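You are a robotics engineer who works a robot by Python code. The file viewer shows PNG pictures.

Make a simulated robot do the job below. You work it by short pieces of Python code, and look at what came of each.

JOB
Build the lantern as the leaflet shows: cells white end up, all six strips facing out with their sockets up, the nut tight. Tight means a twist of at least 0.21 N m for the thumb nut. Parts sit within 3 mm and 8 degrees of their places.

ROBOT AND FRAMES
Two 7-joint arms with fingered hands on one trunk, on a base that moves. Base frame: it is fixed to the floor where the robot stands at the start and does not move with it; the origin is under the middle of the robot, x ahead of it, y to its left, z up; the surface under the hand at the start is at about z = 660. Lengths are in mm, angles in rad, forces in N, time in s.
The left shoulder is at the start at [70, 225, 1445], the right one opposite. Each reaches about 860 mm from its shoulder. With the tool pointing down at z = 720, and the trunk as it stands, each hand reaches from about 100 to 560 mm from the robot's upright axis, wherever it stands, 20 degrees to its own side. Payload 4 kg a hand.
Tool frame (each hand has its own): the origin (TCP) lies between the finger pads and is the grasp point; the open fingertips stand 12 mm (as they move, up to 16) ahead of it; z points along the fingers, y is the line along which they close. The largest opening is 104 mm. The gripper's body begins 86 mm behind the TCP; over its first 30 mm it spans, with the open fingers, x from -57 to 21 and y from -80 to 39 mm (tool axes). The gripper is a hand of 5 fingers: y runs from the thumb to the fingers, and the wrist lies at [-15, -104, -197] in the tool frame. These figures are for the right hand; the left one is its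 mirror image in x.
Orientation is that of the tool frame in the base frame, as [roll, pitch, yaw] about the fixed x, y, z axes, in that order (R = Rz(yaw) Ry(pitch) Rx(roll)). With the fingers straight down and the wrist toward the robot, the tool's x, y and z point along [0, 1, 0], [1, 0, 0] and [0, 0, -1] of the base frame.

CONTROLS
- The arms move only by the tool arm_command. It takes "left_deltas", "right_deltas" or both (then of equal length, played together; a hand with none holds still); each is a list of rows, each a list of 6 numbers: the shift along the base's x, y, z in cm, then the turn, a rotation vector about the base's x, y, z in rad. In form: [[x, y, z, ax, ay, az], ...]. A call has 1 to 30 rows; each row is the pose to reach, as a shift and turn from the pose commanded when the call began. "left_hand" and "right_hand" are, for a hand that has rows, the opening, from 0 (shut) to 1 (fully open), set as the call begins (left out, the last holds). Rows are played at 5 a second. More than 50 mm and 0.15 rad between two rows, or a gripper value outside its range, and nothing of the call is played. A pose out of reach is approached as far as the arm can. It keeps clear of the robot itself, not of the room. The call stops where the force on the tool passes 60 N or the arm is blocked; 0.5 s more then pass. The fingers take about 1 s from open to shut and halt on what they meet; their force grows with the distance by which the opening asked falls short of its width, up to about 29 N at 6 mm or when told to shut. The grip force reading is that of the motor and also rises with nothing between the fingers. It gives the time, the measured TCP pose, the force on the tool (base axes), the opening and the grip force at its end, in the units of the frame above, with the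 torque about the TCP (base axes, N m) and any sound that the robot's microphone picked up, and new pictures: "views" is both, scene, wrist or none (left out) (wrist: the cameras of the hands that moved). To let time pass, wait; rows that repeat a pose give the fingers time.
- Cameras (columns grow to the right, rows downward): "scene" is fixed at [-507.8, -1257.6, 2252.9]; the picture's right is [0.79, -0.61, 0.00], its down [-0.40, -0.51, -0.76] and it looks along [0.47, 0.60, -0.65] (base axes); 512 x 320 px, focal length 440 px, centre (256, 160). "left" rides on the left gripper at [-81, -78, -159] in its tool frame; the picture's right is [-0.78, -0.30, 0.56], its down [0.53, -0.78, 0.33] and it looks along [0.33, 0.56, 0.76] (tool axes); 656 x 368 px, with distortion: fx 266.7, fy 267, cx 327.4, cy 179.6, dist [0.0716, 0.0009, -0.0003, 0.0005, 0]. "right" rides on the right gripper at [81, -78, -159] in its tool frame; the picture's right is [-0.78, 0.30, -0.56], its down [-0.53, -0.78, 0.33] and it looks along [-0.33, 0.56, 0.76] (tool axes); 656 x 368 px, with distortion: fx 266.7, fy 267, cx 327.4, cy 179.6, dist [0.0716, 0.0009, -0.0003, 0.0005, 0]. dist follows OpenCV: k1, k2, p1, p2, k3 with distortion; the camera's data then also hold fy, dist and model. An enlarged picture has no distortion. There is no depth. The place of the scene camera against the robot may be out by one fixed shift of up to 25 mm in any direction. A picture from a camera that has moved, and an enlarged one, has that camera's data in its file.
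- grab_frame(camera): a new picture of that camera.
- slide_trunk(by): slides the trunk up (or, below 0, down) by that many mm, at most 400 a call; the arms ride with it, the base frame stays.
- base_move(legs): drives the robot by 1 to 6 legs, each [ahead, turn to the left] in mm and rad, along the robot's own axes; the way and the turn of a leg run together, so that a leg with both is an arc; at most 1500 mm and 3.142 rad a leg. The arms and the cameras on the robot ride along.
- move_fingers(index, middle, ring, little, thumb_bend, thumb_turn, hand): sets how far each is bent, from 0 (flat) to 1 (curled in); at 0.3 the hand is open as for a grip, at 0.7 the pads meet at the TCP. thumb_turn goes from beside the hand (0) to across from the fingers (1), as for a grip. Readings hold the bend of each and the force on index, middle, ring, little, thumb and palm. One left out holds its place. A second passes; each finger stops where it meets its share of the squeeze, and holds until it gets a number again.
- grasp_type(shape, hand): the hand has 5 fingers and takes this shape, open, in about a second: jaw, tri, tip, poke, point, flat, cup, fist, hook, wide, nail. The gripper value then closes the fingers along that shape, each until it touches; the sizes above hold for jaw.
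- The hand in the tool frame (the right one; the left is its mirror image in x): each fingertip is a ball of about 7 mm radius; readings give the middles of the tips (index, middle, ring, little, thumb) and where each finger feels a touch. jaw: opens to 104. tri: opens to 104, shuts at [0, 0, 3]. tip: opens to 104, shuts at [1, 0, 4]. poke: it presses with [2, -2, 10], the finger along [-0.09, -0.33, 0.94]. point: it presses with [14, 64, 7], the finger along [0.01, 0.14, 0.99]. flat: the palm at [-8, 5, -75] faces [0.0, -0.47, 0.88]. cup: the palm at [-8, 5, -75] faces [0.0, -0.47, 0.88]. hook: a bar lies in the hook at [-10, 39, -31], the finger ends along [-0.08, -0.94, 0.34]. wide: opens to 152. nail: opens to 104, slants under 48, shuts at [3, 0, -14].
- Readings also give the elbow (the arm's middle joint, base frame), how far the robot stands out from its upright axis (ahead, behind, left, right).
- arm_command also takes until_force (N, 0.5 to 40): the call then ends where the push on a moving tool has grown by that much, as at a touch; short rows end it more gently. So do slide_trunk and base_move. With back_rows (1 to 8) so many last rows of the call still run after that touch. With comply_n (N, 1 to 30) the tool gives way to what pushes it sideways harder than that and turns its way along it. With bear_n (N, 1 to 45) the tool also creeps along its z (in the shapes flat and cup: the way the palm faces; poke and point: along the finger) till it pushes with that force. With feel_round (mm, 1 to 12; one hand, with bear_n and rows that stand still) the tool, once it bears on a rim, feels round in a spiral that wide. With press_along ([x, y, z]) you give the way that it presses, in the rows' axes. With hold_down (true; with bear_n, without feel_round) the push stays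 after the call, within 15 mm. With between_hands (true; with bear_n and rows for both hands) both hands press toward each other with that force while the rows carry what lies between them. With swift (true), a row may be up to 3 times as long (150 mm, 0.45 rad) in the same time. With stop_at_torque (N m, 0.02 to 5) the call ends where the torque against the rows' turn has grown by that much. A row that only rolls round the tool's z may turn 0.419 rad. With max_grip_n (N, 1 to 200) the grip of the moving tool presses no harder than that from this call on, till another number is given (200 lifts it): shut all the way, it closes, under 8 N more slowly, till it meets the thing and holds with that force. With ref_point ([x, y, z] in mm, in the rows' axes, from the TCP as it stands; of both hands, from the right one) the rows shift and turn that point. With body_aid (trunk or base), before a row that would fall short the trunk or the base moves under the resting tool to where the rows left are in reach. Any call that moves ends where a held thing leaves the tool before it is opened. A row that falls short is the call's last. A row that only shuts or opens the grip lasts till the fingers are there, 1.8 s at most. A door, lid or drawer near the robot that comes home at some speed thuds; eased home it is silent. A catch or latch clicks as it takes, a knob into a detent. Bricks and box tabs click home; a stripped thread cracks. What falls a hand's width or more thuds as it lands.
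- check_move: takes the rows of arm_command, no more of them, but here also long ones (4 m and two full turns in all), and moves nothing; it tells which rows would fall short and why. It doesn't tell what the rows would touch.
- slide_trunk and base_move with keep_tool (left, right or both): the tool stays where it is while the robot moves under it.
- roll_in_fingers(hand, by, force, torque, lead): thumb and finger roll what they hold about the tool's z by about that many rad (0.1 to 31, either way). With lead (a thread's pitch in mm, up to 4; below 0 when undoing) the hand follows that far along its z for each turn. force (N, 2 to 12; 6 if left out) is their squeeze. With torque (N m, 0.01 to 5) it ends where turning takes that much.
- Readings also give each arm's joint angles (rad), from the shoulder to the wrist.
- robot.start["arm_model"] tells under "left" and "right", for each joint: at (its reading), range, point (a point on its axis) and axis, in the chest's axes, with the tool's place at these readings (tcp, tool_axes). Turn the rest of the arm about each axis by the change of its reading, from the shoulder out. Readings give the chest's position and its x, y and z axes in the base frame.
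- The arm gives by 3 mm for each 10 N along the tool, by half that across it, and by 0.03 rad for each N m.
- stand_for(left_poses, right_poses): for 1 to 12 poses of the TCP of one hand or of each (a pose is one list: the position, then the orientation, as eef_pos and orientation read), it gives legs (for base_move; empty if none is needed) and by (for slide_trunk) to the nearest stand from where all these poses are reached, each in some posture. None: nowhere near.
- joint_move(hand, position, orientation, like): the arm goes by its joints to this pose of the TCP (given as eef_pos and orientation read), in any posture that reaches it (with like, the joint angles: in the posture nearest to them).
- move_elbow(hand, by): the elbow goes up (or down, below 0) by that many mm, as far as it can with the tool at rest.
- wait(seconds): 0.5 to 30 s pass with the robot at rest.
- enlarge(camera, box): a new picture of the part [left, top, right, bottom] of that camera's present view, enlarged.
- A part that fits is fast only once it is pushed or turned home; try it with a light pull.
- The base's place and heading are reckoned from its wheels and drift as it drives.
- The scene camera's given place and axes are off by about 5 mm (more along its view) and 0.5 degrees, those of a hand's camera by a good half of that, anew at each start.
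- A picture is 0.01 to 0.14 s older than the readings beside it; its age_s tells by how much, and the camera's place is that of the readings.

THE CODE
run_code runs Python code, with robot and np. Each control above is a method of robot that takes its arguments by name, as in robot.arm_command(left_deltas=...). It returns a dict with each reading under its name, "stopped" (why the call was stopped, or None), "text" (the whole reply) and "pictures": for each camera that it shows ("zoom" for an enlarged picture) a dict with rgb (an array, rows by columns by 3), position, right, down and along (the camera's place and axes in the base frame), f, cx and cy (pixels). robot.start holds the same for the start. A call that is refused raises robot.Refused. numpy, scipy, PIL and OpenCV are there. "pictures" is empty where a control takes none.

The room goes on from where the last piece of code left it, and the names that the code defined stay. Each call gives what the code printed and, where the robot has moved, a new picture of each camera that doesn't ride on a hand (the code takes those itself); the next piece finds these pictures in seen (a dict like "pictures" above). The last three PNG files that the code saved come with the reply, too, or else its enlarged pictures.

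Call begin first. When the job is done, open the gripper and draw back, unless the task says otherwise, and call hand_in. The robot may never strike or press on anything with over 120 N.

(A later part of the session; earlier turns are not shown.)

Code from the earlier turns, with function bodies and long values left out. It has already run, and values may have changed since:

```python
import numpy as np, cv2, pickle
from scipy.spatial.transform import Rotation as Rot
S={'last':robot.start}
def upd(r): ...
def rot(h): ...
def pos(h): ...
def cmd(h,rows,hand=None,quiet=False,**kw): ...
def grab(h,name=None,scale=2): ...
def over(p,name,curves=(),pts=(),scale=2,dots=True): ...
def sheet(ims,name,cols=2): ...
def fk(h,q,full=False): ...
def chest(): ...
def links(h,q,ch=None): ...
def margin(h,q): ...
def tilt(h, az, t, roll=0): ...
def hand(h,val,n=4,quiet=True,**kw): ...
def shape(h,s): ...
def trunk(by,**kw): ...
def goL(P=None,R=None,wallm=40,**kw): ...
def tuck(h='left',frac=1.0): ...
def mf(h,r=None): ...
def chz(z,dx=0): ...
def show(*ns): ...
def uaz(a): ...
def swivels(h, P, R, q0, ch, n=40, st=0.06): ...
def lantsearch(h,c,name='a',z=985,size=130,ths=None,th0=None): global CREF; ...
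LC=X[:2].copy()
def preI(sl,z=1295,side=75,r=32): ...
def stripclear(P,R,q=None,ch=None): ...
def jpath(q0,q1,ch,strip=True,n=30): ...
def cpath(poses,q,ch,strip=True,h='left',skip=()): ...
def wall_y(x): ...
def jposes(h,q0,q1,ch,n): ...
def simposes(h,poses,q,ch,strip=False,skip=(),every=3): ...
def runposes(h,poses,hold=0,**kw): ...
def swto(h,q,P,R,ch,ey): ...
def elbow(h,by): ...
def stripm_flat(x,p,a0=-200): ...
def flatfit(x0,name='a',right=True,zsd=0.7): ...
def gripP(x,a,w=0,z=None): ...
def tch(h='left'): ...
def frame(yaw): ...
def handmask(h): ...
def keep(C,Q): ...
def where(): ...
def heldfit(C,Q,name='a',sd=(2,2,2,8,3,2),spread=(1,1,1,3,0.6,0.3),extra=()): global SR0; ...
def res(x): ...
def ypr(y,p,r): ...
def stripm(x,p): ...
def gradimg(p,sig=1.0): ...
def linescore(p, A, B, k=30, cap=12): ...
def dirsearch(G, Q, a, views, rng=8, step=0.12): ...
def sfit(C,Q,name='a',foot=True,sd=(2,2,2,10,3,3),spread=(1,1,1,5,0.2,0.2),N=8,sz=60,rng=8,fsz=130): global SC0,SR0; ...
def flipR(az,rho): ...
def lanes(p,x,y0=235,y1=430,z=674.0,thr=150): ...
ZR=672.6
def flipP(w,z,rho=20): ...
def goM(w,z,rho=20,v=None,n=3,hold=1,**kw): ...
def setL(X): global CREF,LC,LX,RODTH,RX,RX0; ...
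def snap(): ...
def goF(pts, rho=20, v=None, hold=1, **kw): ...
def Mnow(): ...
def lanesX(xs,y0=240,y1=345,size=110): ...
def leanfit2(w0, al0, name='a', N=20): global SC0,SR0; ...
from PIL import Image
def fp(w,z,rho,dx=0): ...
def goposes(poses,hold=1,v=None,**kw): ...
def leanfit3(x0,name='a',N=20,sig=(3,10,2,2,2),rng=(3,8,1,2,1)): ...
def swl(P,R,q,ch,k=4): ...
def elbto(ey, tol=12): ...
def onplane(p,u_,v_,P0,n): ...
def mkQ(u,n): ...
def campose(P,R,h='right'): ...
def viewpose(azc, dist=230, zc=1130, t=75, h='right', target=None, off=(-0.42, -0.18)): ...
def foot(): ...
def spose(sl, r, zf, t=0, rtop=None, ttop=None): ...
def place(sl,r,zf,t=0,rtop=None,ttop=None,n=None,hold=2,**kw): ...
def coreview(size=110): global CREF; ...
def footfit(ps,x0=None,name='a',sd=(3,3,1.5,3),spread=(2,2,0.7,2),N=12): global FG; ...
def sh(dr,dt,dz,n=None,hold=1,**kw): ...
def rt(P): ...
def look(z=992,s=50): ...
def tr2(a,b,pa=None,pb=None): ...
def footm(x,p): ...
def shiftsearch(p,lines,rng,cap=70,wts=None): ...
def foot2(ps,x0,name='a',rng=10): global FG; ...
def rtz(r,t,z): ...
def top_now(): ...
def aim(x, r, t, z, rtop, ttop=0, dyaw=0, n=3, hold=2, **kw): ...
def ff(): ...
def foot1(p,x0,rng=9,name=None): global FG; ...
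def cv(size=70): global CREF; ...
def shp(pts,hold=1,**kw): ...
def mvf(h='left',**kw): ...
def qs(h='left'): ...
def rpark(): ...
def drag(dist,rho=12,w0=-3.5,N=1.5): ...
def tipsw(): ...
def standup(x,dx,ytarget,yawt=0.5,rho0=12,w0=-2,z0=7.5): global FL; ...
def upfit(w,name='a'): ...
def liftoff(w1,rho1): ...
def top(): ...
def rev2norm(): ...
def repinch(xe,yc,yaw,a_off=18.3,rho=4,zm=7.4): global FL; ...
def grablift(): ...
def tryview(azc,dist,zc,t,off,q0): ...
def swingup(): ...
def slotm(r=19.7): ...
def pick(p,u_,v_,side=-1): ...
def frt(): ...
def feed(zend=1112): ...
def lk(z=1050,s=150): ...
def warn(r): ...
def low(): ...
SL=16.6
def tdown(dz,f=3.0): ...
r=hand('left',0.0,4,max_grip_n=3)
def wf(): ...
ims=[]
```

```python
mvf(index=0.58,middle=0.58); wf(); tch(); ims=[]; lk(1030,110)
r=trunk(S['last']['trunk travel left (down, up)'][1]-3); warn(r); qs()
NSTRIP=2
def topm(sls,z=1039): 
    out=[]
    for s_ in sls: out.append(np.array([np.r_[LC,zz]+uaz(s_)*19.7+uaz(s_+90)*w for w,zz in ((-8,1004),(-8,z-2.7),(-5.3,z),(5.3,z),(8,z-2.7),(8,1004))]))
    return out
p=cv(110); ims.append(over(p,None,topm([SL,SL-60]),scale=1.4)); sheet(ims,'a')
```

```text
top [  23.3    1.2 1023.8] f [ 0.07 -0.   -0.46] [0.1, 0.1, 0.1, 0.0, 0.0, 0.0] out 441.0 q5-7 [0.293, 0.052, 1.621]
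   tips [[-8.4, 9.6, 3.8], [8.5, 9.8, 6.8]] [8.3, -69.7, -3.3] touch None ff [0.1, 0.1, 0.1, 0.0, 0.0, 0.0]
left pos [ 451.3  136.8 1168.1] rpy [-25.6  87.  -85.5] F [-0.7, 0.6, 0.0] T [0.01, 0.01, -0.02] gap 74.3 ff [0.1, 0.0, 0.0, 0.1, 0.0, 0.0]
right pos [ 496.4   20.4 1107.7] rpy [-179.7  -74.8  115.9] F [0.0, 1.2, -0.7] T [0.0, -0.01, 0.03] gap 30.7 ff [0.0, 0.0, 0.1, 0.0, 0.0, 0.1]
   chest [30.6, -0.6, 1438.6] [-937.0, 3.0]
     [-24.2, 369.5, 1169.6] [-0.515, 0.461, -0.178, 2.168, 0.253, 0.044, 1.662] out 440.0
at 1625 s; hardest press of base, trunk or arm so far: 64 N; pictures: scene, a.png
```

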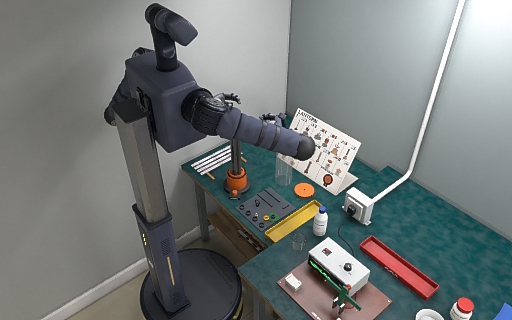

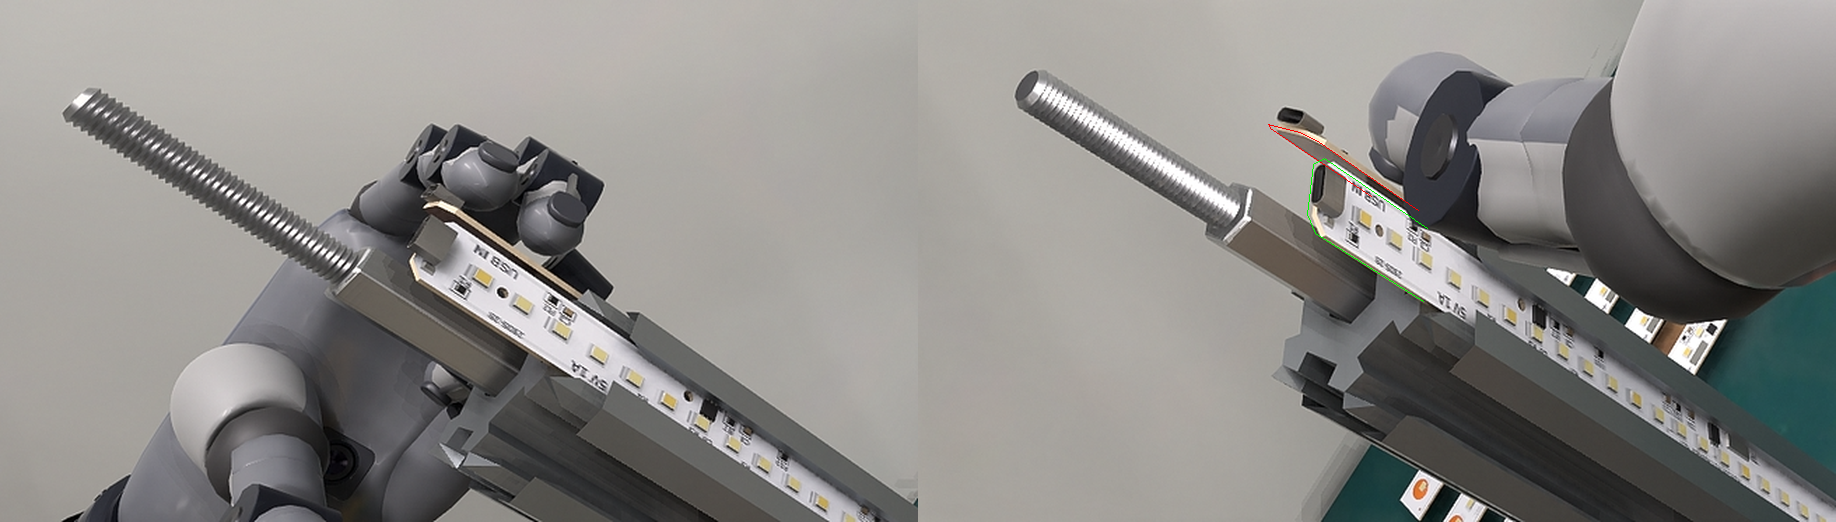

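```python
q=np.array(S['last']['left_joint angles'])
EX=[([490,150,1185],tilt('left',-65,75)),([540,170,1170],tilt('left',-60,55)),([600,190,1110],tilt('left',-50,20))]
def interp(P0,R0,P1,R1,dl=25,da=0.1):
    rv=Rot.from_matrix(R1@R0.T).as_rotvec(); n=int(max(1,np.ceil(np.linalg.norm(np.array(P1)-P0)/dl),np.ceil(np.linalg.norm(rv)/da)))
    return [(P0+(np.array(P1)-P0)*k/n,Rot.from_rotvec(rv*k/n).as_matrix()@R0) for k in range(1,n+1)]
ps=[]; P0,R0=pos('left'),rot('left')
for P,R in EX: ps+=interp(P0,R0,P,R); P0,R0=ps[-1]
res=simposes('left',ps,q,None,every=1)
```

```text
[ 461.  140. 1173.] [-0.48  0.52 -0.17  2.2   0.26 -0.07  1.67] [ -11.  386. 1174.] e0.000 {'wall': 1} {}
   [ 470.  143. 1177.] [-0.43  0.58 -0.16  2.23  0.27 -0.17  1.68] [   6.  403. 1178.] e0.000 {'wall': -16} {}
   [ 480.  147. 1181.] [-0.37  0.65 -0.17  2.25  0.29 -0.27  1.69] [  25.  422. 1185.] e0.000 {'wall': -34} {}
   [ 490.  150. 1185.] [-0.31  0.72 -0.18  2.27  0.33 -0.36  1.7 ] [  47.  440. 1195.] e0.000 {'wall': -52} {}
   [ 502.  155. 1181.] [-0.24  0.73 -0.2   2.27  0.32 -0.49  1.69] [  63.  442. 1194.] e0.000 {'wall': -54} {}
   [ 515.  160. 1178.] [-0.17  0.74 -0.22  2.27  0.31 -0.61  1.68] [  81.  444. 1193.] e0.000 {'wall': -55} {}
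   [ 528.  165. 1174.] [-0.09  0.75 -0.26  2.26  0.3  -0.74  1.67] [ 101.  444. 1193.] e0.000 {'wall': -55} {}
   [ 540.  170. 1170.] [-0.    0.75 -0.3   2.24  0.3  -0.86  1.65] [ 122.  443. 1193.] e0.000 {'wall': -54} {}
   [ 549.  173. 1161.] [ 0.07  0.73 -0.35  2.22  0.29 -0.98  1.64] [ 141.  439. 1191.] e0.000 {'wall': -49} {}
   [ 557.  176. 1153.] [ 0.15  0.71 -0.39  2.2   0.27 -1.09  1.62] [ 159.  433. 1189.] e0.000 {'wall': -42} {}
   [ 566.  179. 1144.] [ 0.22  0.68 -0.44  2.16  0.25 -1.2   1.59] [ 178.  425. 1187.] e0.000 {'wall': -34} {}
   [ 574.  181. 1136.] [ 0.29  0.65 -0.49  2.12  0.23 -1.3   1.57] [ 197.  416. 1187.] e0.000 {'wall': -25} {}
   [ 583.  184. 1127.] [ 0.35  0.62 -0.54  2.07  0.2  -1.39  1.54] [ 215.  406. 1187.] e0.000 {'wall': -14} {}
   [ 591.  187. 1119.] [ 0.42  0.58 -0.58  2.    0.18 -1.47  1.52] [ 233.  395. 1188.] e0.000 {'wall': -3} {}
   [ 600.  190. 1110.] [ 0.48  0.55 -0.63  1.94  0.15 -1.54  1.49] [ 250.  384. 1190.] e0.000 {'wall': 9} {}
at 1625 s; hardest press of base, trunk or arm so far: 64 N; pictures: none, as the robot has not moved
```

```python
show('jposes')
def fkw(h,q,ch=None):
    c,A=ch or chest(); P,R=fk(h,np.array(q))[:2]; return c+A@P,A@R
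def jline(qs_,n=6):
    out=[]
    for a,b in zip(qs_[:-1],qs_[1:]):
        for k in range(1,n+1): out.append(fkw('left',np.array(a)+(np.array(b)-np.array(a))*k/n))
    return out
q=np.array(S['last']['left_joint angles'])
qa=[-0.30,0.22,-0.10,2.30,0.25,-0.45,1.45]; qb=[0.27,0.08,-0.10,2.05,0.0,-1.35,1.0]
ps=jline([q,qa,qb]); res=simposes('left',ps,q,None,every=1)
print([np.round(Rot.from_matrix(R).as_euler('xyz',degrees=True)) for P,R in ps[-1:]], ps[-1][1][:,2])
```

```text
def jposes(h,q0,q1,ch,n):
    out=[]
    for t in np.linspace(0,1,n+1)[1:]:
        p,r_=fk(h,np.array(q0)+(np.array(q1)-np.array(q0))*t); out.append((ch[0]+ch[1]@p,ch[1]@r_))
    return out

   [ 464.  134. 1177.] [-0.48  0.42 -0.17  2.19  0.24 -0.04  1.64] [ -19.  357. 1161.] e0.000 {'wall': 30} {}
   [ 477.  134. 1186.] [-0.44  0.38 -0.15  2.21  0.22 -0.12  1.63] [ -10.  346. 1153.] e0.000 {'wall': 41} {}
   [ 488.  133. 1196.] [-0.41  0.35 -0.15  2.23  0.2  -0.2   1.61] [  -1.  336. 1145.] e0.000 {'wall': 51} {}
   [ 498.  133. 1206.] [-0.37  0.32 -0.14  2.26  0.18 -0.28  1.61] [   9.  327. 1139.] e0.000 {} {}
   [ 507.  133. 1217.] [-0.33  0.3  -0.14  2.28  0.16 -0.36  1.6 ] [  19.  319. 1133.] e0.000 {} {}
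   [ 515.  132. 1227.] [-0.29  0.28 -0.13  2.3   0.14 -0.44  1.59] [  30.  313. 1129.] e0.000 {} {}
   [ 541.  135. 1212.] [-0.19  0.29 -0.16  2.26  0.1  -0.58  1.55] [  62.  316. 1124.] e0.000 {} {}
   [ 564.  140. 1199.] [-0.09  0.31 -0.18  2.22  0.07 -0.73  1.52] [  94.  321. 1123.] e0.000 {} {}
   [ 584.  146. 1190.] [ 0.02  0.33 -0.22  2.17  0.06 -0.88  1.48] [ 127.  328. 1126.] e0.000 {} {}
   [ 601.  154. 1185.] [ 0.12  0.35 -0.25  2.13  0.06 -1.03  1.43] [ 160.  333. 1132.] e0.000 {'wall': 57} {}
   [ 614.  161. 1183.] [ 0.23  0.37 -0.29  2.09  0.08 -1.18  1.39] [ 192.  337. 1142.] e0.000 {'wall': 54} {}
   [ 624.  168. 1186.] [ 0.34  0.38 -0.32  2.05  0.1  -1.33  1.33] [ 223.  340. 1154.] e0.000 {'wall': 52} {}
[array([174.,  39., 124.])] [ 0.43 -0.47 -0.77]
at 1625 s; hardest press of base, trunk or arm so far: 64 N; pictures: none, as the robot has not moved
```

```python
def steps(ps,n=2,lim=452,tuck_at=352,show_=True,**kw):
    for P,R in ps:
        e0=S['last']['left_elbow'][1]
        P0,R0=pos('left'),rot('left'); rv=Rot.from_matrix(R@R0.T).as_rotvec()
        rows=[[float(a) for a in np.r_[(P-P0)*k/n/10,rv*k/n]] for k in range(1,n+1)]
        r=cmd('left',rows,quiet=True,**kw); warn(r)
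        if show_: qs()
        if r.get('stopped'): raise RuntimeError(r['stopped'])
        e=r['left_elbow'][1]
        if e>tuck_at and e>e0-2: tuck('left'); r=S['last']
        if r['stands out'][2]>lim or r['left_elbow'][1]>378: raise RuntimeError('near wall')
rpark()
off=pos('left')-fkw('left',q)[0]
steps([(P+off,R) for P,R in ps])
tuck('left'); qs()
```

```text
[-18.3, 359.0, 1165.8] [-0.482, 0.422, -0.164, 2.19, 0.241, -0.035, 1.642] out 427.0
     [-11.7, 344.6, 1153.1] [-0.445, 0.382, -0.155, 2.208, 0.218, -0.11, 1.618] out 413.0
     [-2.8, 337.6, 1149.3] [-0.41, 0.351, -0.143, 2.236, 0.208, -0.201, 1.613] out 402.0
     [7.7, 328.2, 1140.2] [-0.367, 0.332, -0.14, 2.253, 0.19, -0.274, 1.599] out 395.0
     [17.6, 317.0, 1134.1] [-0.333, 0.293, -0.133, 2.279, 0.166, -0.363, 1.59] out 381.0
     [29.5, 312.3, 1127.8] [-0.29, 0.276, -0.131, 2.293, 0.152, -0.435, 1.583] out 374.0
     [57.5, 315.2, 1126.3] [-0.195, 0.283, -0.148, 2.26, 0.112, -0.585, 1.541] out 377.0
     [91.9, 318.3, 1119.9] [-0.094, 0.298, -0.173, 2.217, 0.079, -0.728, 1.492] out 383.0
     [126.2, 322.2, 1125.8] [0.01, 0.318, -0.202, 2.173, 0.07, -0.883, 1.45] out 389.0
     [159.4, 325.2, 1129.8] [0.113, 0.335, -0.236, 2.131, 0.065, -1.028, 1.401] out 395.0
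     [188.6, 330.5, 1139.5] [0.213, 0.346, -0.267, 2.093, 0.072, -1.175, 1.356] out 399.0
     [221.6, 335.5, 1154.4] [0.328, 0.365, -0.311, 2.047, 0.094, -1.335, 1.312] out 406.0
    tuck [ 222.  335. 1154.] -> [ 208.8  223.6 1128.7] tcp off [-0.7 -0.3  0.2]
     [208.8, 223.6, 1128.7] [0.264, 0.002, -0.047, 2.047, -0.03, -1.349, 0.913] out 308.0
at 1638 s; hardest press of base, trunk or arm so far: 64 N; pictures: scene
```

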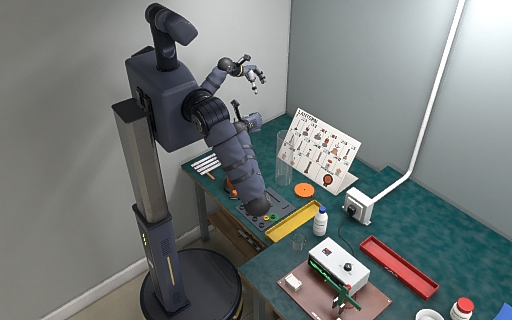

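```python
def insP(sl,mode,z=1268,r=20):
    az=sl-90 if mode=='F' else sl+90
    return np.r_[LC+r*uaz(sl)[:2],z],tilt('left',az,90)
q0=np.array(S['last']['left_joint angles'])
for nm,sl,mode,seed in (('C',76.6,'F',[-0.1,0,-1.0,2.2,-1.74,-1.69,2.56]),('F',256.6,'T',[-0.1,0,-1.0,2.2,-1.74,-1.69,2.56]),('E',196.6,'T',[-0.3,0.1,0.18,2.4,0.96,-0.72,0.94]),('D',136.6,'T',[0.36,0.23,0.08,1.71,1.8,-1.61,0.52])):
    for dx in (0,-80,-160):
        ch=chz(1440,dx); P,R=insP(sl,mode); qs_=swivels('left',P,R,np.array(seed),ch,n=60)
        print(nm,dx)
        last=None
        for qq in qs_:
            e=links('left',qq,ch)[1]
            if 230<e[1]<350 and (last is None or abs(e[1]-last)>40): last=e[1]; print('     ',np.round(qq,2),'elbow rel',(e-[ch[0][0],0,0]).round(),'m%.2f'%margin('left',qq).min())
```

```text
C 0
      [-0.06  0.44 -0.99  2.44 -1.35 -1.55  2.69] elbow rel [  66.  349. 1135.] m0.07
      [-0.26  0.28 -0.8   2.44 -1.42 -1.3   2.64] elbow rel [   2.  302. 1127.] m0.07
      [-0.39  0.15 -0.69  2.44 -1.47 -1.1   2.61] elbow rel [ -40.  259. 1131.] m0.07
C -80
      [ 0.18  0.44 -0.92  2.28 -1.11 -1.55  2.72] elbow rel [ 139.  349. 1142.] m0.23
      [ 0.02  0.3  -0.75  2.28 -1.19 -1.35  2.63] elbow rel [  92.  308. 1121.] m0.23
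      [-0.1   0.16 -0.63  2.28 -1.24 -1.17  2.56] elbow rel [  54.  264. 1113.] m0.23
C -160
      [ 0.4   0.44 -0.92  2.07 -0.93 -1.51  2.8 ] elbow rel [ 204.  349. 1165.] m0.20
      [ 0.23  0.28 -0.7   2.07 -1.03 -1.31  2.66] elbow rel [ 159.  302. 1131.] m0.34
      [ 0.12  0.14 -0.56  2.07 -1.1  -1.15  2.57] elbow rel [ 128.  259. 1116.] m0.43
F 0
      [ 0.34  0.44 -1.41  2.38 -1.3  -1.97  2.72] elbow rel [ 179.  344. 1152.] m0.03
      [-0.1   0.28 -1.03  2.38 -1.47 -1.52  2.63] elbow rel [  51.  299. 1119.] m0.14
      [-0.31  0.13 -0.86  2.38 -1.56 -1.25  2.62] elbow rel [ -16.  253. 1123.] m0.14
F -80
      [ 0.49  0.45 -1.28  2.23 -1.04 -1.87  2.81] elbow rel [ 221.  348. 1173.] m0.13
      [ 0.17  0.31 -0.97  2.23 -1.21 -1.56  2.66] elbow rel [ 138.  307. 1127.] m0.28
      [ 0.    0.17 -0.81  2.23 -1.3  -1.35  2.59] elbow rel [  86.  266. 1113.] m0.28
F -160
      [ 0.69  0.46 -1.27  2.04 -0.81 -1.8   2.95] elbow rel [ 271.  350. 1209.] m0.05
      [ 0.36  0.3  -0.92  2.04 -1.03 -1.51  2.73] elbow rel [ 198.  305. 1146.] m0.27
      [ 0.21  0.16 -0.74  2.04 -1.13 -1.32  2.63] elbow rel [ 155.  263. 1123.] m0.37
E 0
      [-0.53  0.38  0.1   2.47  1.27 -0.5   0.77] elbow rel [ -65.  348. 1166.] m0.04
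      [-0.51  0.23  0.16  2.47  1.29 -0.66  0.69] elbow rel [ -67.  302. 1151.] m0.04
      [-0.48  0.08  0.22  2.47  1.3  -0.81  0.62] elbow rel [ -63.  254. 1140.] m0.04
E -80
      [-0.22  0.39  0.01  2.28  1.16 -0.56  0.92] elbow rel [  25.  349. 1138.] m0.24
      [-0.21  0.24  0.09  2.28  1.18 -0.7   0.82] elbow rel [  24.  305. 1123.] m0.24
      [-0.19  0.09  0.17  2.28  1.18 -0.85  0.73] elbow rel [  28.  258. 1114.] m0.24
E -160
      [ 0.04  0.37 -0.06  2.04  1.17 -0.59  0.91] elbow rel [ 106.  341. 1134.] m0.47
      [ 0.04  0.23  0.04  2.04  1.16 -0.73  0.81] elbow rel [ 105.  299. 1120.] m0.47
      [ 0.05  0.09  0.13  2.04  1.14 -0.86  0.73] elbow rel [ 109.  254. 1113.] m0.47
D 0
      [ 0.21  0.36  0.1   1.76  1.99 -1.69  0.42] elbow rel [ 156.  342. 1143.] m0.32
      [ 0.24  0.2   0.24  1.76  1.87 -1.85  0.49] elbow rel [ 167.  293. 1132.] m0.15
D -80
      [ 0.46  0.4  -0.06  1.43  2.01 -1.67  0.31] elbow rel [ 225.  349. 1176.] m0.34
      [ 0.47  0.24  0.14  1.43  1.83 -1.83  0.37] elbow rel [ 234.  301. 1163.] m0.17
D -160
      [ 0.76  0.4  -0.28  1.    2.07 -1.68  0.13] elbow rel [ 297.  346. 1232.] m0.33
      [ 0.74  0.25  0.03  1.    1.78 -1.83  0.19] elbow rel [ 302.  303. 1217.] m0.17
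at 1638 s; hardest press of base, trunk or arm so far: 64 N; pictures: none, as the robot has not moved
```

```python
shape('left','tri'); hand('left',0.18,3,max_grip_n=7)
def norm2rev():
    goL([570,270,1005],tilt('left',-90,0),quiet=True); tuck('left'); qs()
    goL([560,270,1005],tilt('left',-135,0),quiet=True); tuck('left'); qs()
    goL([510,285,1005],flipR(182,15),quiet=True); qs()
goL([595,230,1080],tilt('left',-70,15),quiet=True); qs()
norm2rev()
warn(trunk(-250))
p=grab('left')
for x_ in (370,400,450,500,550): print(x_,[(float(a),float(b)) for a,b in lanes(p,x_)])
Image.fromarray(p['rgb']).resize((1312,736)).save('b.png')
```

```text
[198.2, 338.4, 1146.6] [0.25, 0.37, -0.19, 1.869, 0.229, -1.365, 0.73] out 408.0
    tuck [ 188.  355. 1150.] -> [ 183.1  268.7 1124.7] tcp off [ 0.2  1.  -2.2]
    tuck [ 165.  320. 1131.] -> [ 166.3  290.3 1125. ] tcp off [-0.2 -0.5 -0.5]
     [166.3, 290.3, 1125.0] [0.134, 0.208, 0.014, 1.756, 0.197, -1.244, 0.037] out 347.0
    tuck [ 175.  352. 1145.] -> [ 179.8  293.2 1130.6] tcp off [-0.3  0.5  0.6]
    tuck [ 195.  321. 1140.] -> [ 197.9  294.4 1134.8] tcp off [ 0.5 -0.8  0. ]
     [197.9, 294.4, 1134.8] [0.244, 0.206, 0.194, 1.578, 0.677, -1.468, -0.92] out 414.0
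     [219.9, 345.3, 1157.1] [0.319, 0.384, -0.063, 1.546, 0.791, -1.787, -1.384] out 410.0
left pos [510.  285.  755.3] rpy [-165.2   -0.1    2.1] F [0.7, 0.1, 0.6] T [0.01, -0.01, -0.01] gap 18.9 ff [0.1, 0.0, 0.0, 0.0, 0.0, 0.0]
right pos [399.8  -9.5 936.5] rpy [-179.7  -60.    74.8] F [0.6, 0.0, 0.3] T [-0.03, 0.01, -0.01] gap 30.7 ff [0.0, 0.0, 0.0, 0.1, 0.0, 0.0]
   chest [31.0, -0.7, 1191.8] [-687.0, 253.0]
370 [(312.4, 16.3), (341.2, 16.3), (370.1, 16.1), (400.9, 19.5)]
400 [(313.8, 16.6), (342.6, 16.4), (371.4, 16.1), (400.2, 16.1)]
450 [(315.9, 16.9), (344.7, 16.2), (373.6, 15.2), (404.5, 11.3)]
500 [(318.5, 15.6), (347.0, 15.3), (375.9, 15.7), (413.3, 33.2)]
550 [(321.0, 16.0), (349.2, 16.3), (378.1, 16.6), (419.0, 21.8)]
at 1656 s; hardest press of base, trunk or arm so far: 64 N; pictures: scene, b.png
```

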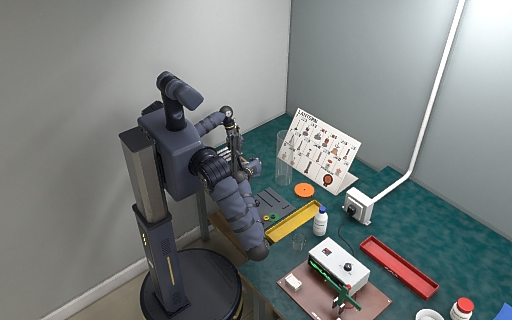

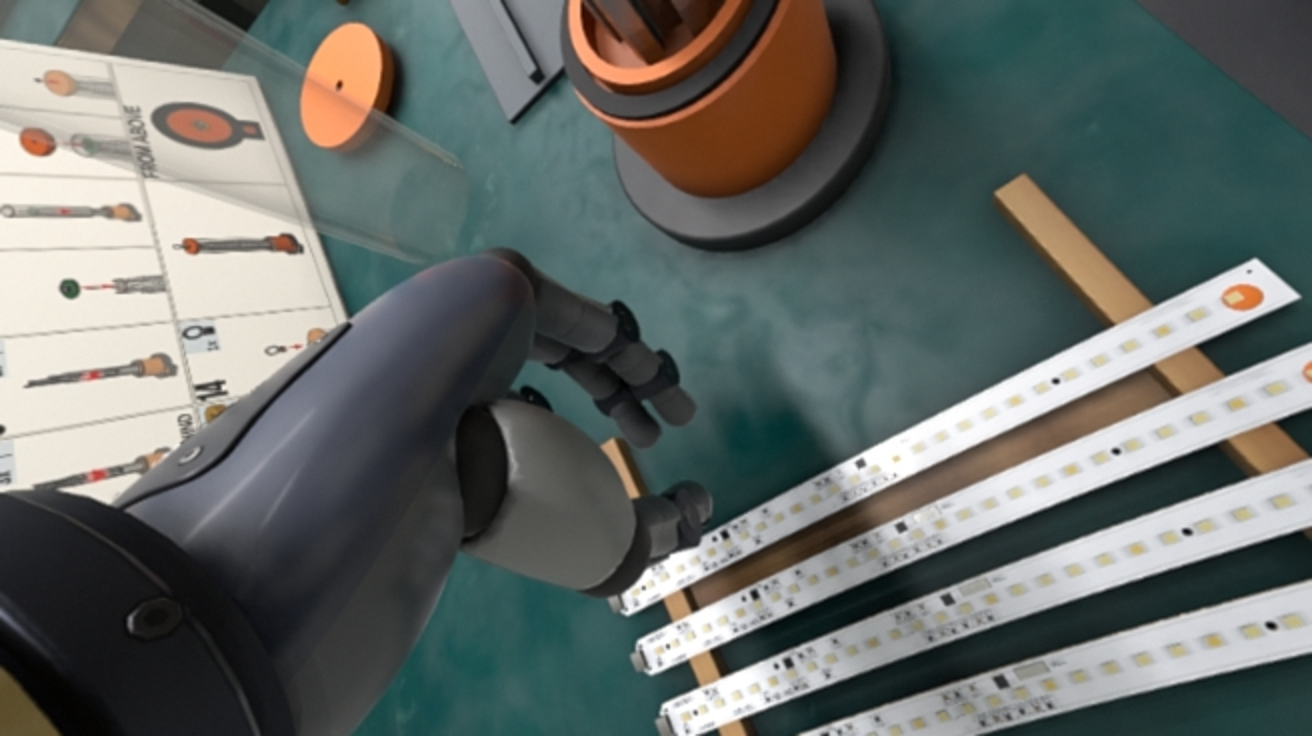

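```python
FL=dict(x=485,y=317.6,yaw=2.7,rev=True,v=0.18)
def Fpose(w,z,rho,v=0.18):
    az=FL['yaw']+(180 if FL['rev'] else 0); f=tilt('left',az,0)[:,1]; tf=np.array([0,(15.4+102*v)/2-0.4,4.0]); R=flipR(az,rho)
    return np.array([FL['x'],FL['y'],ZR+z])+f*w-R@tf,R
goL(pos('left'),flipR(182.7,24),quiet=True); tuck('left'); qs()
q=np.array(S['last']['left_joint angles'])
res=simposes('left',[Fpose(-3.5,50,24),Fpose(-3.5,10,24),Fpose(24,10,24)],q,None,every=1)
if min(r[2]['wall'] for r in res)>25:
    goL(*Fpose(-3.5,50,24),quiet=True); tuck('left'); qs()
    drag(26,rho=24,w0=-3.5); qs()
    o=lanesX([380,420,460],240,345,130)
```

```text
tuck [225. 343. 909.] -> [226.4 284.9 891.6] tcp off [ 0.6 -0.8 -1.2]
     [226.4, 284.9, 891.6] [0.332, 0.178, 0.061, 1.576, 0.403, -1.909, -1.496] out 351.0
   [484. 335. 733.] [ 0.24  0.25  0.14  1.58  0.45 -1.86 -1.58] [198. 308. 888.] e0.000 {'table': 51} {}
   [484. 335. 693.] [ 0.23  0.24  0.12  1.48  0.44 -1.75 -1.62] [193. 305. 885.] e0.000 {'table': 11} {}
   [485. 307. 693.] [ 0.22  0.2   0.09  1.5   0.41 -1.75 -1.58] [193. 290. 882.] e0.000 {'table': 11} {}
    tuck [199. 318. 891.] -> [201.6 297.6 885.2] tcp off [ 0.1 -0.3 -0.2]
     [201.6, 297.6, 885.2] [0.253, 0.218, 0.169, 1.574, 0.407, -1.885, -1.618] out 402.0
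   F [[-2.8, 10.0], [-2.3, 10.1]] T [-32.9  25.7] ff [0.1, 0.1, 0.0, 0.2, 0.0, 0.0] F [ 0.21  0.56 -0.17]
   F [[23.7, 7.3], [22.0, 8.5]] T [-7.9 23.2] ff [0.0, 0.0, 0.0, 0.1, 0.1, 0.0] F [-0.8 -0.5 -0.6]
     [193.3, 294.8, 886.3] [0.225, 0.218, 0.086, 1.562, 0.429, -1.799, -1.545] out 375.0
   x 380 [(304.4, 16.3), (339.7, 10.3)]
   x 420 [(305.9, 16.4), (340.6, 8.6)]
   x 460 [(307.4, 16.0)]
at 1665 s; hardest press of base, trunk or arm so far: 64 N; pictures: scene, 2496_zoom.png
```

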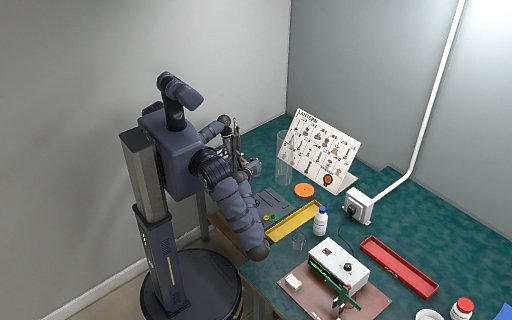

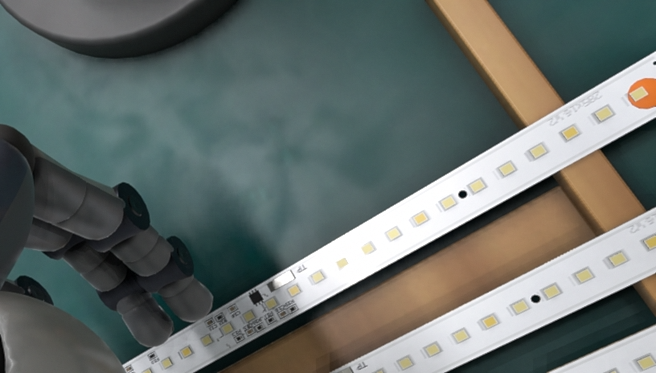

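```python
FL=dict(x=472,y=307.9,yaw=2.1,rev=True,v=0.18)
goL(*Fpose(-18,35,24),quiet=True); tuck('left'); qs()
goF([(-18,20,24),(-18,12,24)],hold=1)
r=cmd('left',[[0,0,-0.1*k,0,0,0] for k in range(1,11)],until_force=2.0,quiet=True); warn(r); Mnow(); print(tipsw())
ims=[]; snap(); sheet(ims,'a')
```

```text
tuck [183. 314. 884.] -> [192.  278.9 879. ] tcp off [-0.1 -0.4 -0.5]
     [192.0, 278.9, 879.0] [0.215, 0.154, 0.255, 1.587, 0.328, -1.881, -1.717] out 410.0
STOPPED stopped in row 9 (left hand): the force on the tool changed by as much as was asked; the commanded pose now lies on the row's line, as far along as the tool got
   F [[-18.0, 4.4], [-18.8, 5.3]] T [-48.5  20.5] ff [0.0, 1.1, 0.0, 0.0, 0.0, 0.1] F [0.1 0.8 1.8]
(array([-17.9 ,   4.87]), array([-48.07,  20.54]))
at 1670 s; hardest press of base, trunk or arm so far: 64 N; pictures: scene, a.png
```

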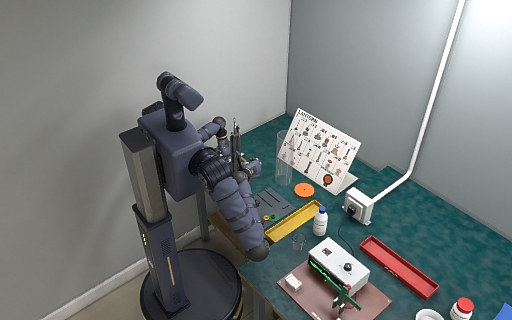

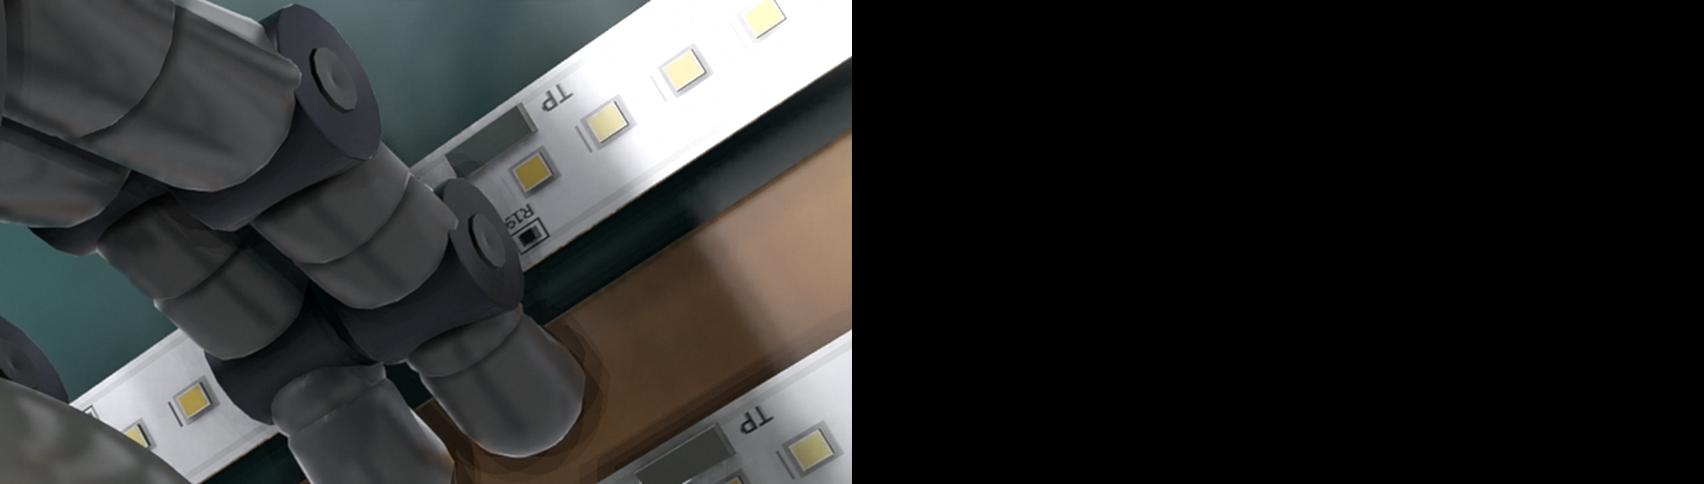

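```python
goF([(-18,6.2,24),(-15,6.2,22),(-12,6.2,20),(-9,6.2,18),(-6,6,16),(-3,5.5,14)],hold=2,until_force=4); Mnow(); qs()
o=lanesX([380,420,450],240,345,130)
```

```text
F [[-1.7, 6.5], [-2.6, 7.3]] T [-34.6  16.9] ff [0.1, 0.4, 0.1, 0.0, 0.0, 0.0] F [ 0.37 -0.13  1.06]
     [186.3, 306.6, 883.6] [0.192, 0.241, 0.216, 1.466, 0.593, -1.765, -1.696] out 438.0
   x 380 [(296.0, 16.1), (339.7, 10.3)]
   x 420 [(297.0, 16.4), (340.5, 8.7)]
   x 450 [(297.4, 15.7)]
at 1672 s; hardest press of base, trunk or arm so far: 64 N; pictures: scene, 2506_zoom.png
```

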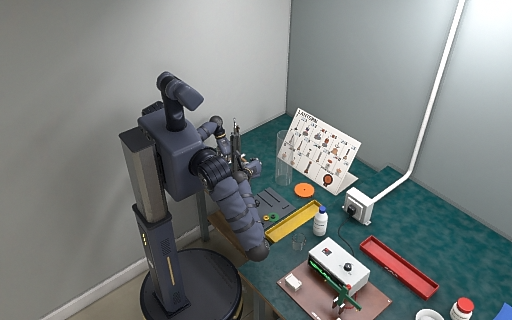

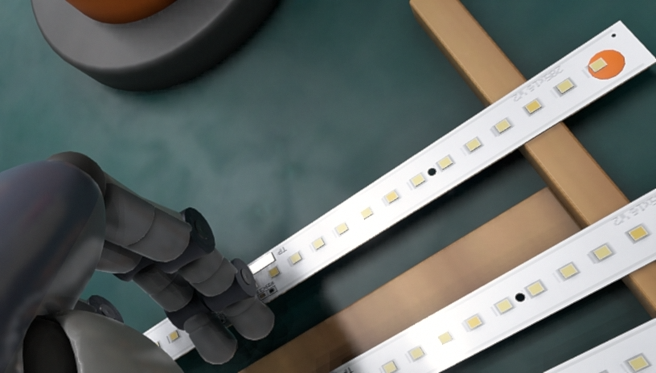

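```python
goF([(w,4.8,12) for w in np.arange(0,22.1,2.75)],hold=1,until_force=4); Mnow(); qs()
goF([(20,6,12),(19,18,12),(19,32,12)],hold=0)
FL=dict(x=518,y=275,yaw=1,rev=True,v=0.18)
goL(*flipP(16,32,12),quiet=True)
o=lanesX([380,420,460,490],240,320,150)
```

```text
STOPPED stopped in row 10 (left hand): the force on the tool changed by as much as was asked; the commanded pose now lies on the row's line, as far along as the tool got
   F [[21.4, 6.2], [23.3, 5.8]] T [-11.   14.8] ff [0.0, 1.9, 0.0, 0.0, 0.0, 0.0] F [-0.3  1.3  1.6]
     [179.8, 307.2, 878.5] [0.185, 0.244, 0.161, 1.475, 0.649, -1.744, -1.639] out 421.0
   x 380 [(261.1, 16.7)]
   x 420 [(264.9, 16.8)]
   x 460 [(268.5, 17.4)]
   x 490 [(271.2, 16.2)]
at 1677 s; hardest press of base, trunk or arm so far: 64 N; pictures: scene, 2512_zoom.png
```

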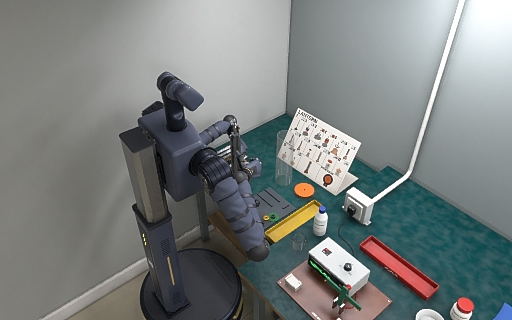

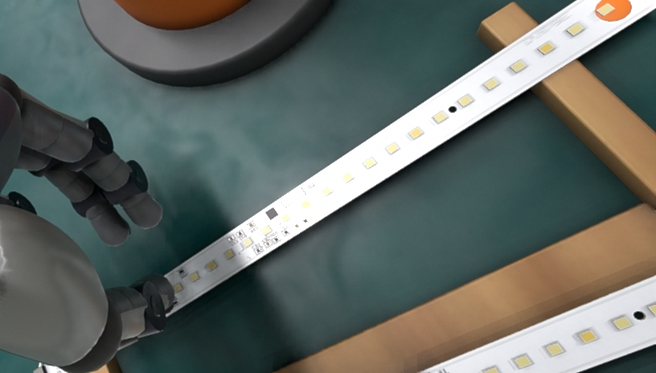

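```python
def flip1():
    goM(0,22,12,v=0.24,hold=1,max_grip_n=7); goM(0,9,12,hold=0); goM(0,1.5,12,hold=2); Mnow()
    hand('left',0.18,3); goM(0,-0.3,12,n=2,hold=2); Mnow(); snap()
    hand('left',0.11,4); Mnow(); snap()
def flip2():
    for wz in ((0,3),(0,6),(-2,7.5)): goM(*wz,12)
    Mnow(); hand('left',0.06,3,max_grip_n=5); Mnow(); snap()
    hand('left',0.0,5,max_grip_n=5); Mnow(); tch()
FL=dict(x=518,y=273.8,yaw=5.0,rev=True,v=0.24); ims=[]
flip1(); sheet(ims,'a')
```

```text
F [[20.4, -2.4], [21.0, -1.9]] T [-18.4   6.1] ff [0.1, 0.0, 0.0, 0.0, 0.1, 0.0] F [0.34 0.04 0.02]
   F [[15.9, -3.6], [15.2, -4.3]] T [-15.9   3.3] ff [0.0, 0.0, 0.0, 0.0, 0.1, 0.0] F [-0.08 -0.22 -0.23]
STOPPED stopped in row 4 (left hand): the held thing left the tool; the commanded pose is now the measured one
   F [[13.0, -2.7], [12.9, -3.5]] T [-13.6   3.6] ff [0.0, 0.1, 0.0, 0.0, 0.0, 0.1] F [ 0.11  0.05 -0.08]
at 1684 s; hardest press of base, trunk or arm so far: 64 N; pictures: scene, a.png
```

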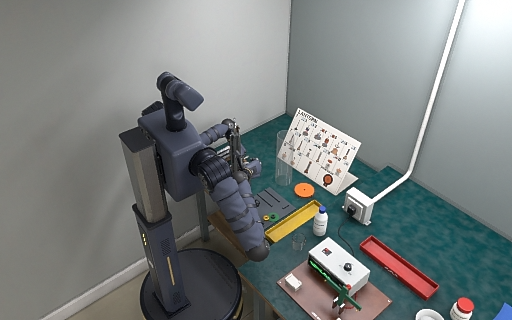

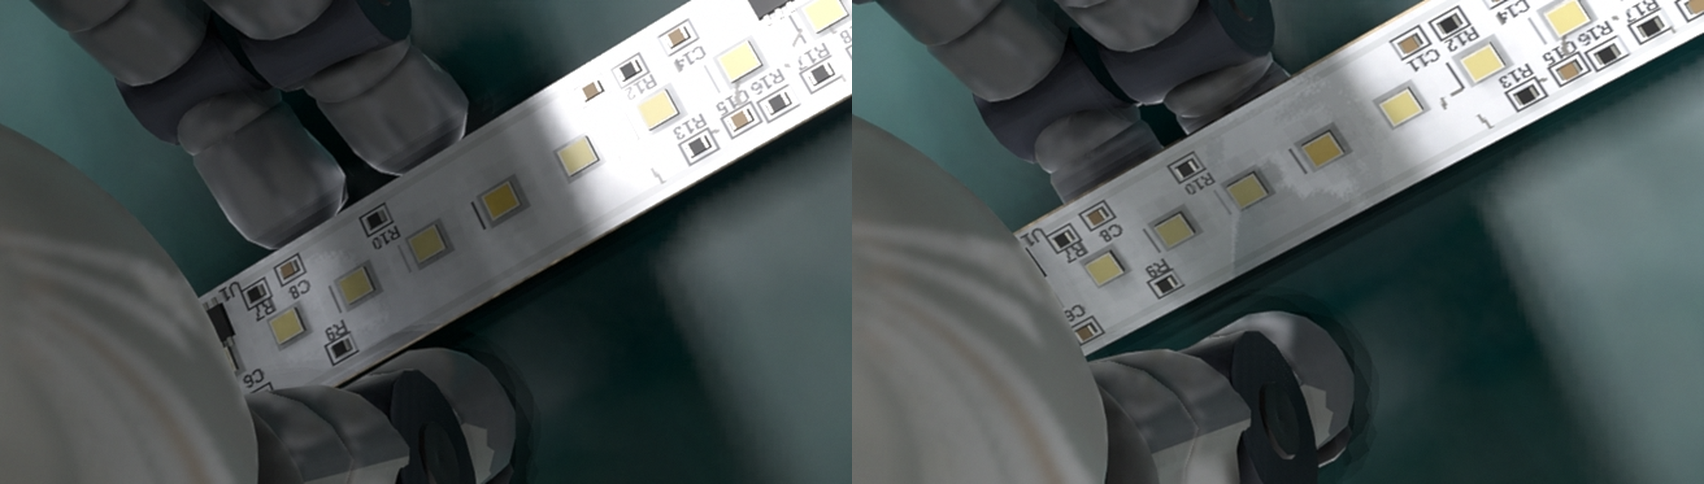

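```python
ims=[]; flip2(); x=leanfit3([-4,72,0.5,0,0],'a',N=14,sig=(3,6,2,0.3,0.3),rng=(1.5,3,1,0,0)); print(x.round(1))
```

```text
F [[11.7, 4.8], [11.7, 4.1]] T [-14.9  11. ] ff [0.0, 0.0, 0.0, 0.0, 0.1, 0.0] F [-0.2  0.2  0.9]
   F [[7.6, 6.1], [8.4, 6.2]] T [-7.3 10.3] ff [0.4, 0.7, 0.1, 0.0, 1.2, 0.0] F [-0.16  0.28  0.04]
   F [[7.3, 5.9], [7.5, 6.5]] T [-6.8 11.6] ff [0.7, 0.8, 0.1, 0.0, 1.6, 0.1] F [0.01 0.08 0.06]
   tips [[-7.8, 8.6, 3.4], [8.5, 8.8, 2.8]] [-0.1, -6.3, 0.7] touch [[-8.5, 2.6, 3.3], [8.4, 3.0, 1.7], None, None, [0.4, 1.3, 2.0]] ff [0.7, 0.8, 0.1, 0.0, 1.6, 0.1]
   scores [6007, 6006, 6006, 6006, 5881, 5881]
   edgefit [-2.31 70.16  0.32  0.01 -0.01] inl [24, 23, 0, 0, 0, 3, 24, 24]
[-2.3 70.2  0.3  0.  -0. ]
at 1690 s; hardest press of base, trunk or arm so far: 64 N; pictures: scene, a.png
```

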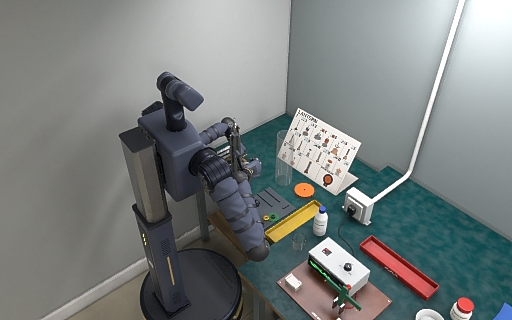

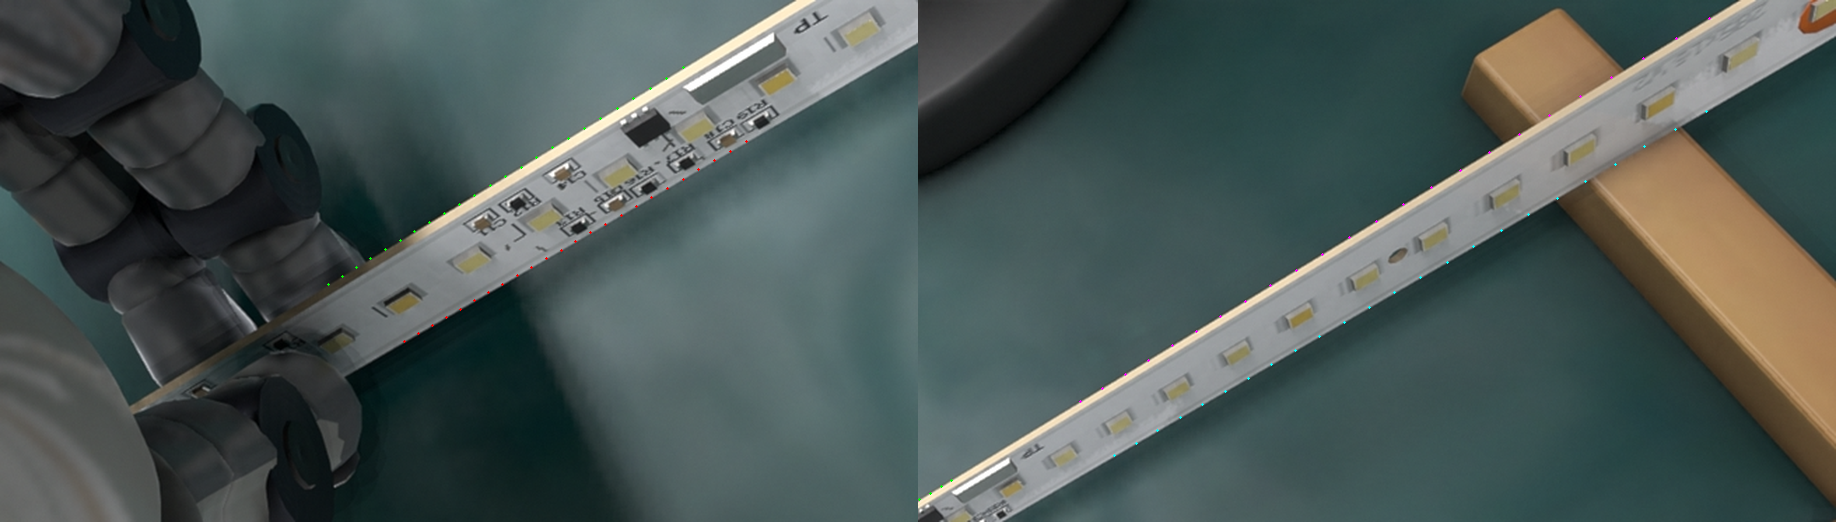

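```python
hand('left',0.0,5,max_grip_n=9); Mnow(); tch()
x=leanfit3([-2.3,71,0.5,0,0],None,N=10,sig=(3,6,2,0.3,0.3),rng=(1,2,1,0,0)); print(x.round(1))
w1,rho1=standup(x,12,264)
for z in (7.5,7.0,6.5,6.0):
    goposes([flipP(w1,z,rho1)],3); Mnow()
    if mf('left')[2]>0.6: break
x=upfit(w1); print(x.round(1),w1,rho1)
```

```text
F [[6.8, 5.7], [7.0, 6.0]] T [-5.7 11.6] ff [2.5, 2.4, 0.0, 0.0, 4.9, 0.0] F [0.04 0.13 0.09]
   tips [[-8.3, 8.2, 3.7], [9.3, 8.4, 3.4]] [-0.3, -5.2, 0.5] touch [[-8.1, 3.3, 2.2], [8.7, 2.3, 2.0], None, None, [-0.3, 0.1, 1.6]] ff [2.5, 2.4, 0.0, 0.0, 4.9, 0.0]
   scores [5906, 5788, 5788, 2008, 1815, 1804]
   edgefit [-2.02 69.82  2.06 -0.    0.02] inl [24, 22, 0, 0, 1, 3, 24, 23]
[-2.  69.8  2.1 -0.   0. ]
   wall 17
   F [[17.9, 13.8], [18.6, 13.6]] T [ 5.1 12. ] ff [2.6, 2.5, 0.0, 0.0, 5.1, 0.1] F [-0.6  0.1 -0.5]
   out 458.0
   F [[17.8, 8.7], [17.6, 8.2]] T [4.8 8.7] ff [3.2, 2.7, 0.0, 0.1, 5.8, 0.0] F [ 0.34  0.14 -0.14]
   F [[17.8, 8.7], [18.5, 8.1]] T [4.8 8.7] ff [3.0, 2.7, 0.0, 0.0, 5.6, 0.0] F [-0.06  0.   -0.02]
   F [[17.6, 8.5], [17.2, 8.6]] T [4.6 8.4] ff [3.2, 2.8, 0.0, 0.0, 5.9, 0.1] F [-0.14 -0.03  0.42]
   F [[17.9, 8.7], [17.5, 9.0]] T [4.9 8.7] ff [3.1, 2.7, 0.0, 0.0, 6.0, 0.0] F [0.13 0.41 0.3 ]
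   F [[17.5, 8.4], [17.1, 8.7]] T [4.5 8.4] ff [3.3, 3.1, 0.0, 0.1, 6.0, 0.0] F [ 0.65 -0.14  1.67]
   scores [4940, 4937, 4937, 4936, 4935, 3613]
   edgefit [11.48 90.96 -0.88  0.02 -0.03] inl [9, 20, 0, 0, 8, 4, 23, 23]
[11.5 91.  -0.9  0.  -0. ] 9.800000000000011 -8.17738006794363
at 1698 s; hardest press of base, trunk or arm so far: 64 N; pictures: scene, a.png
```

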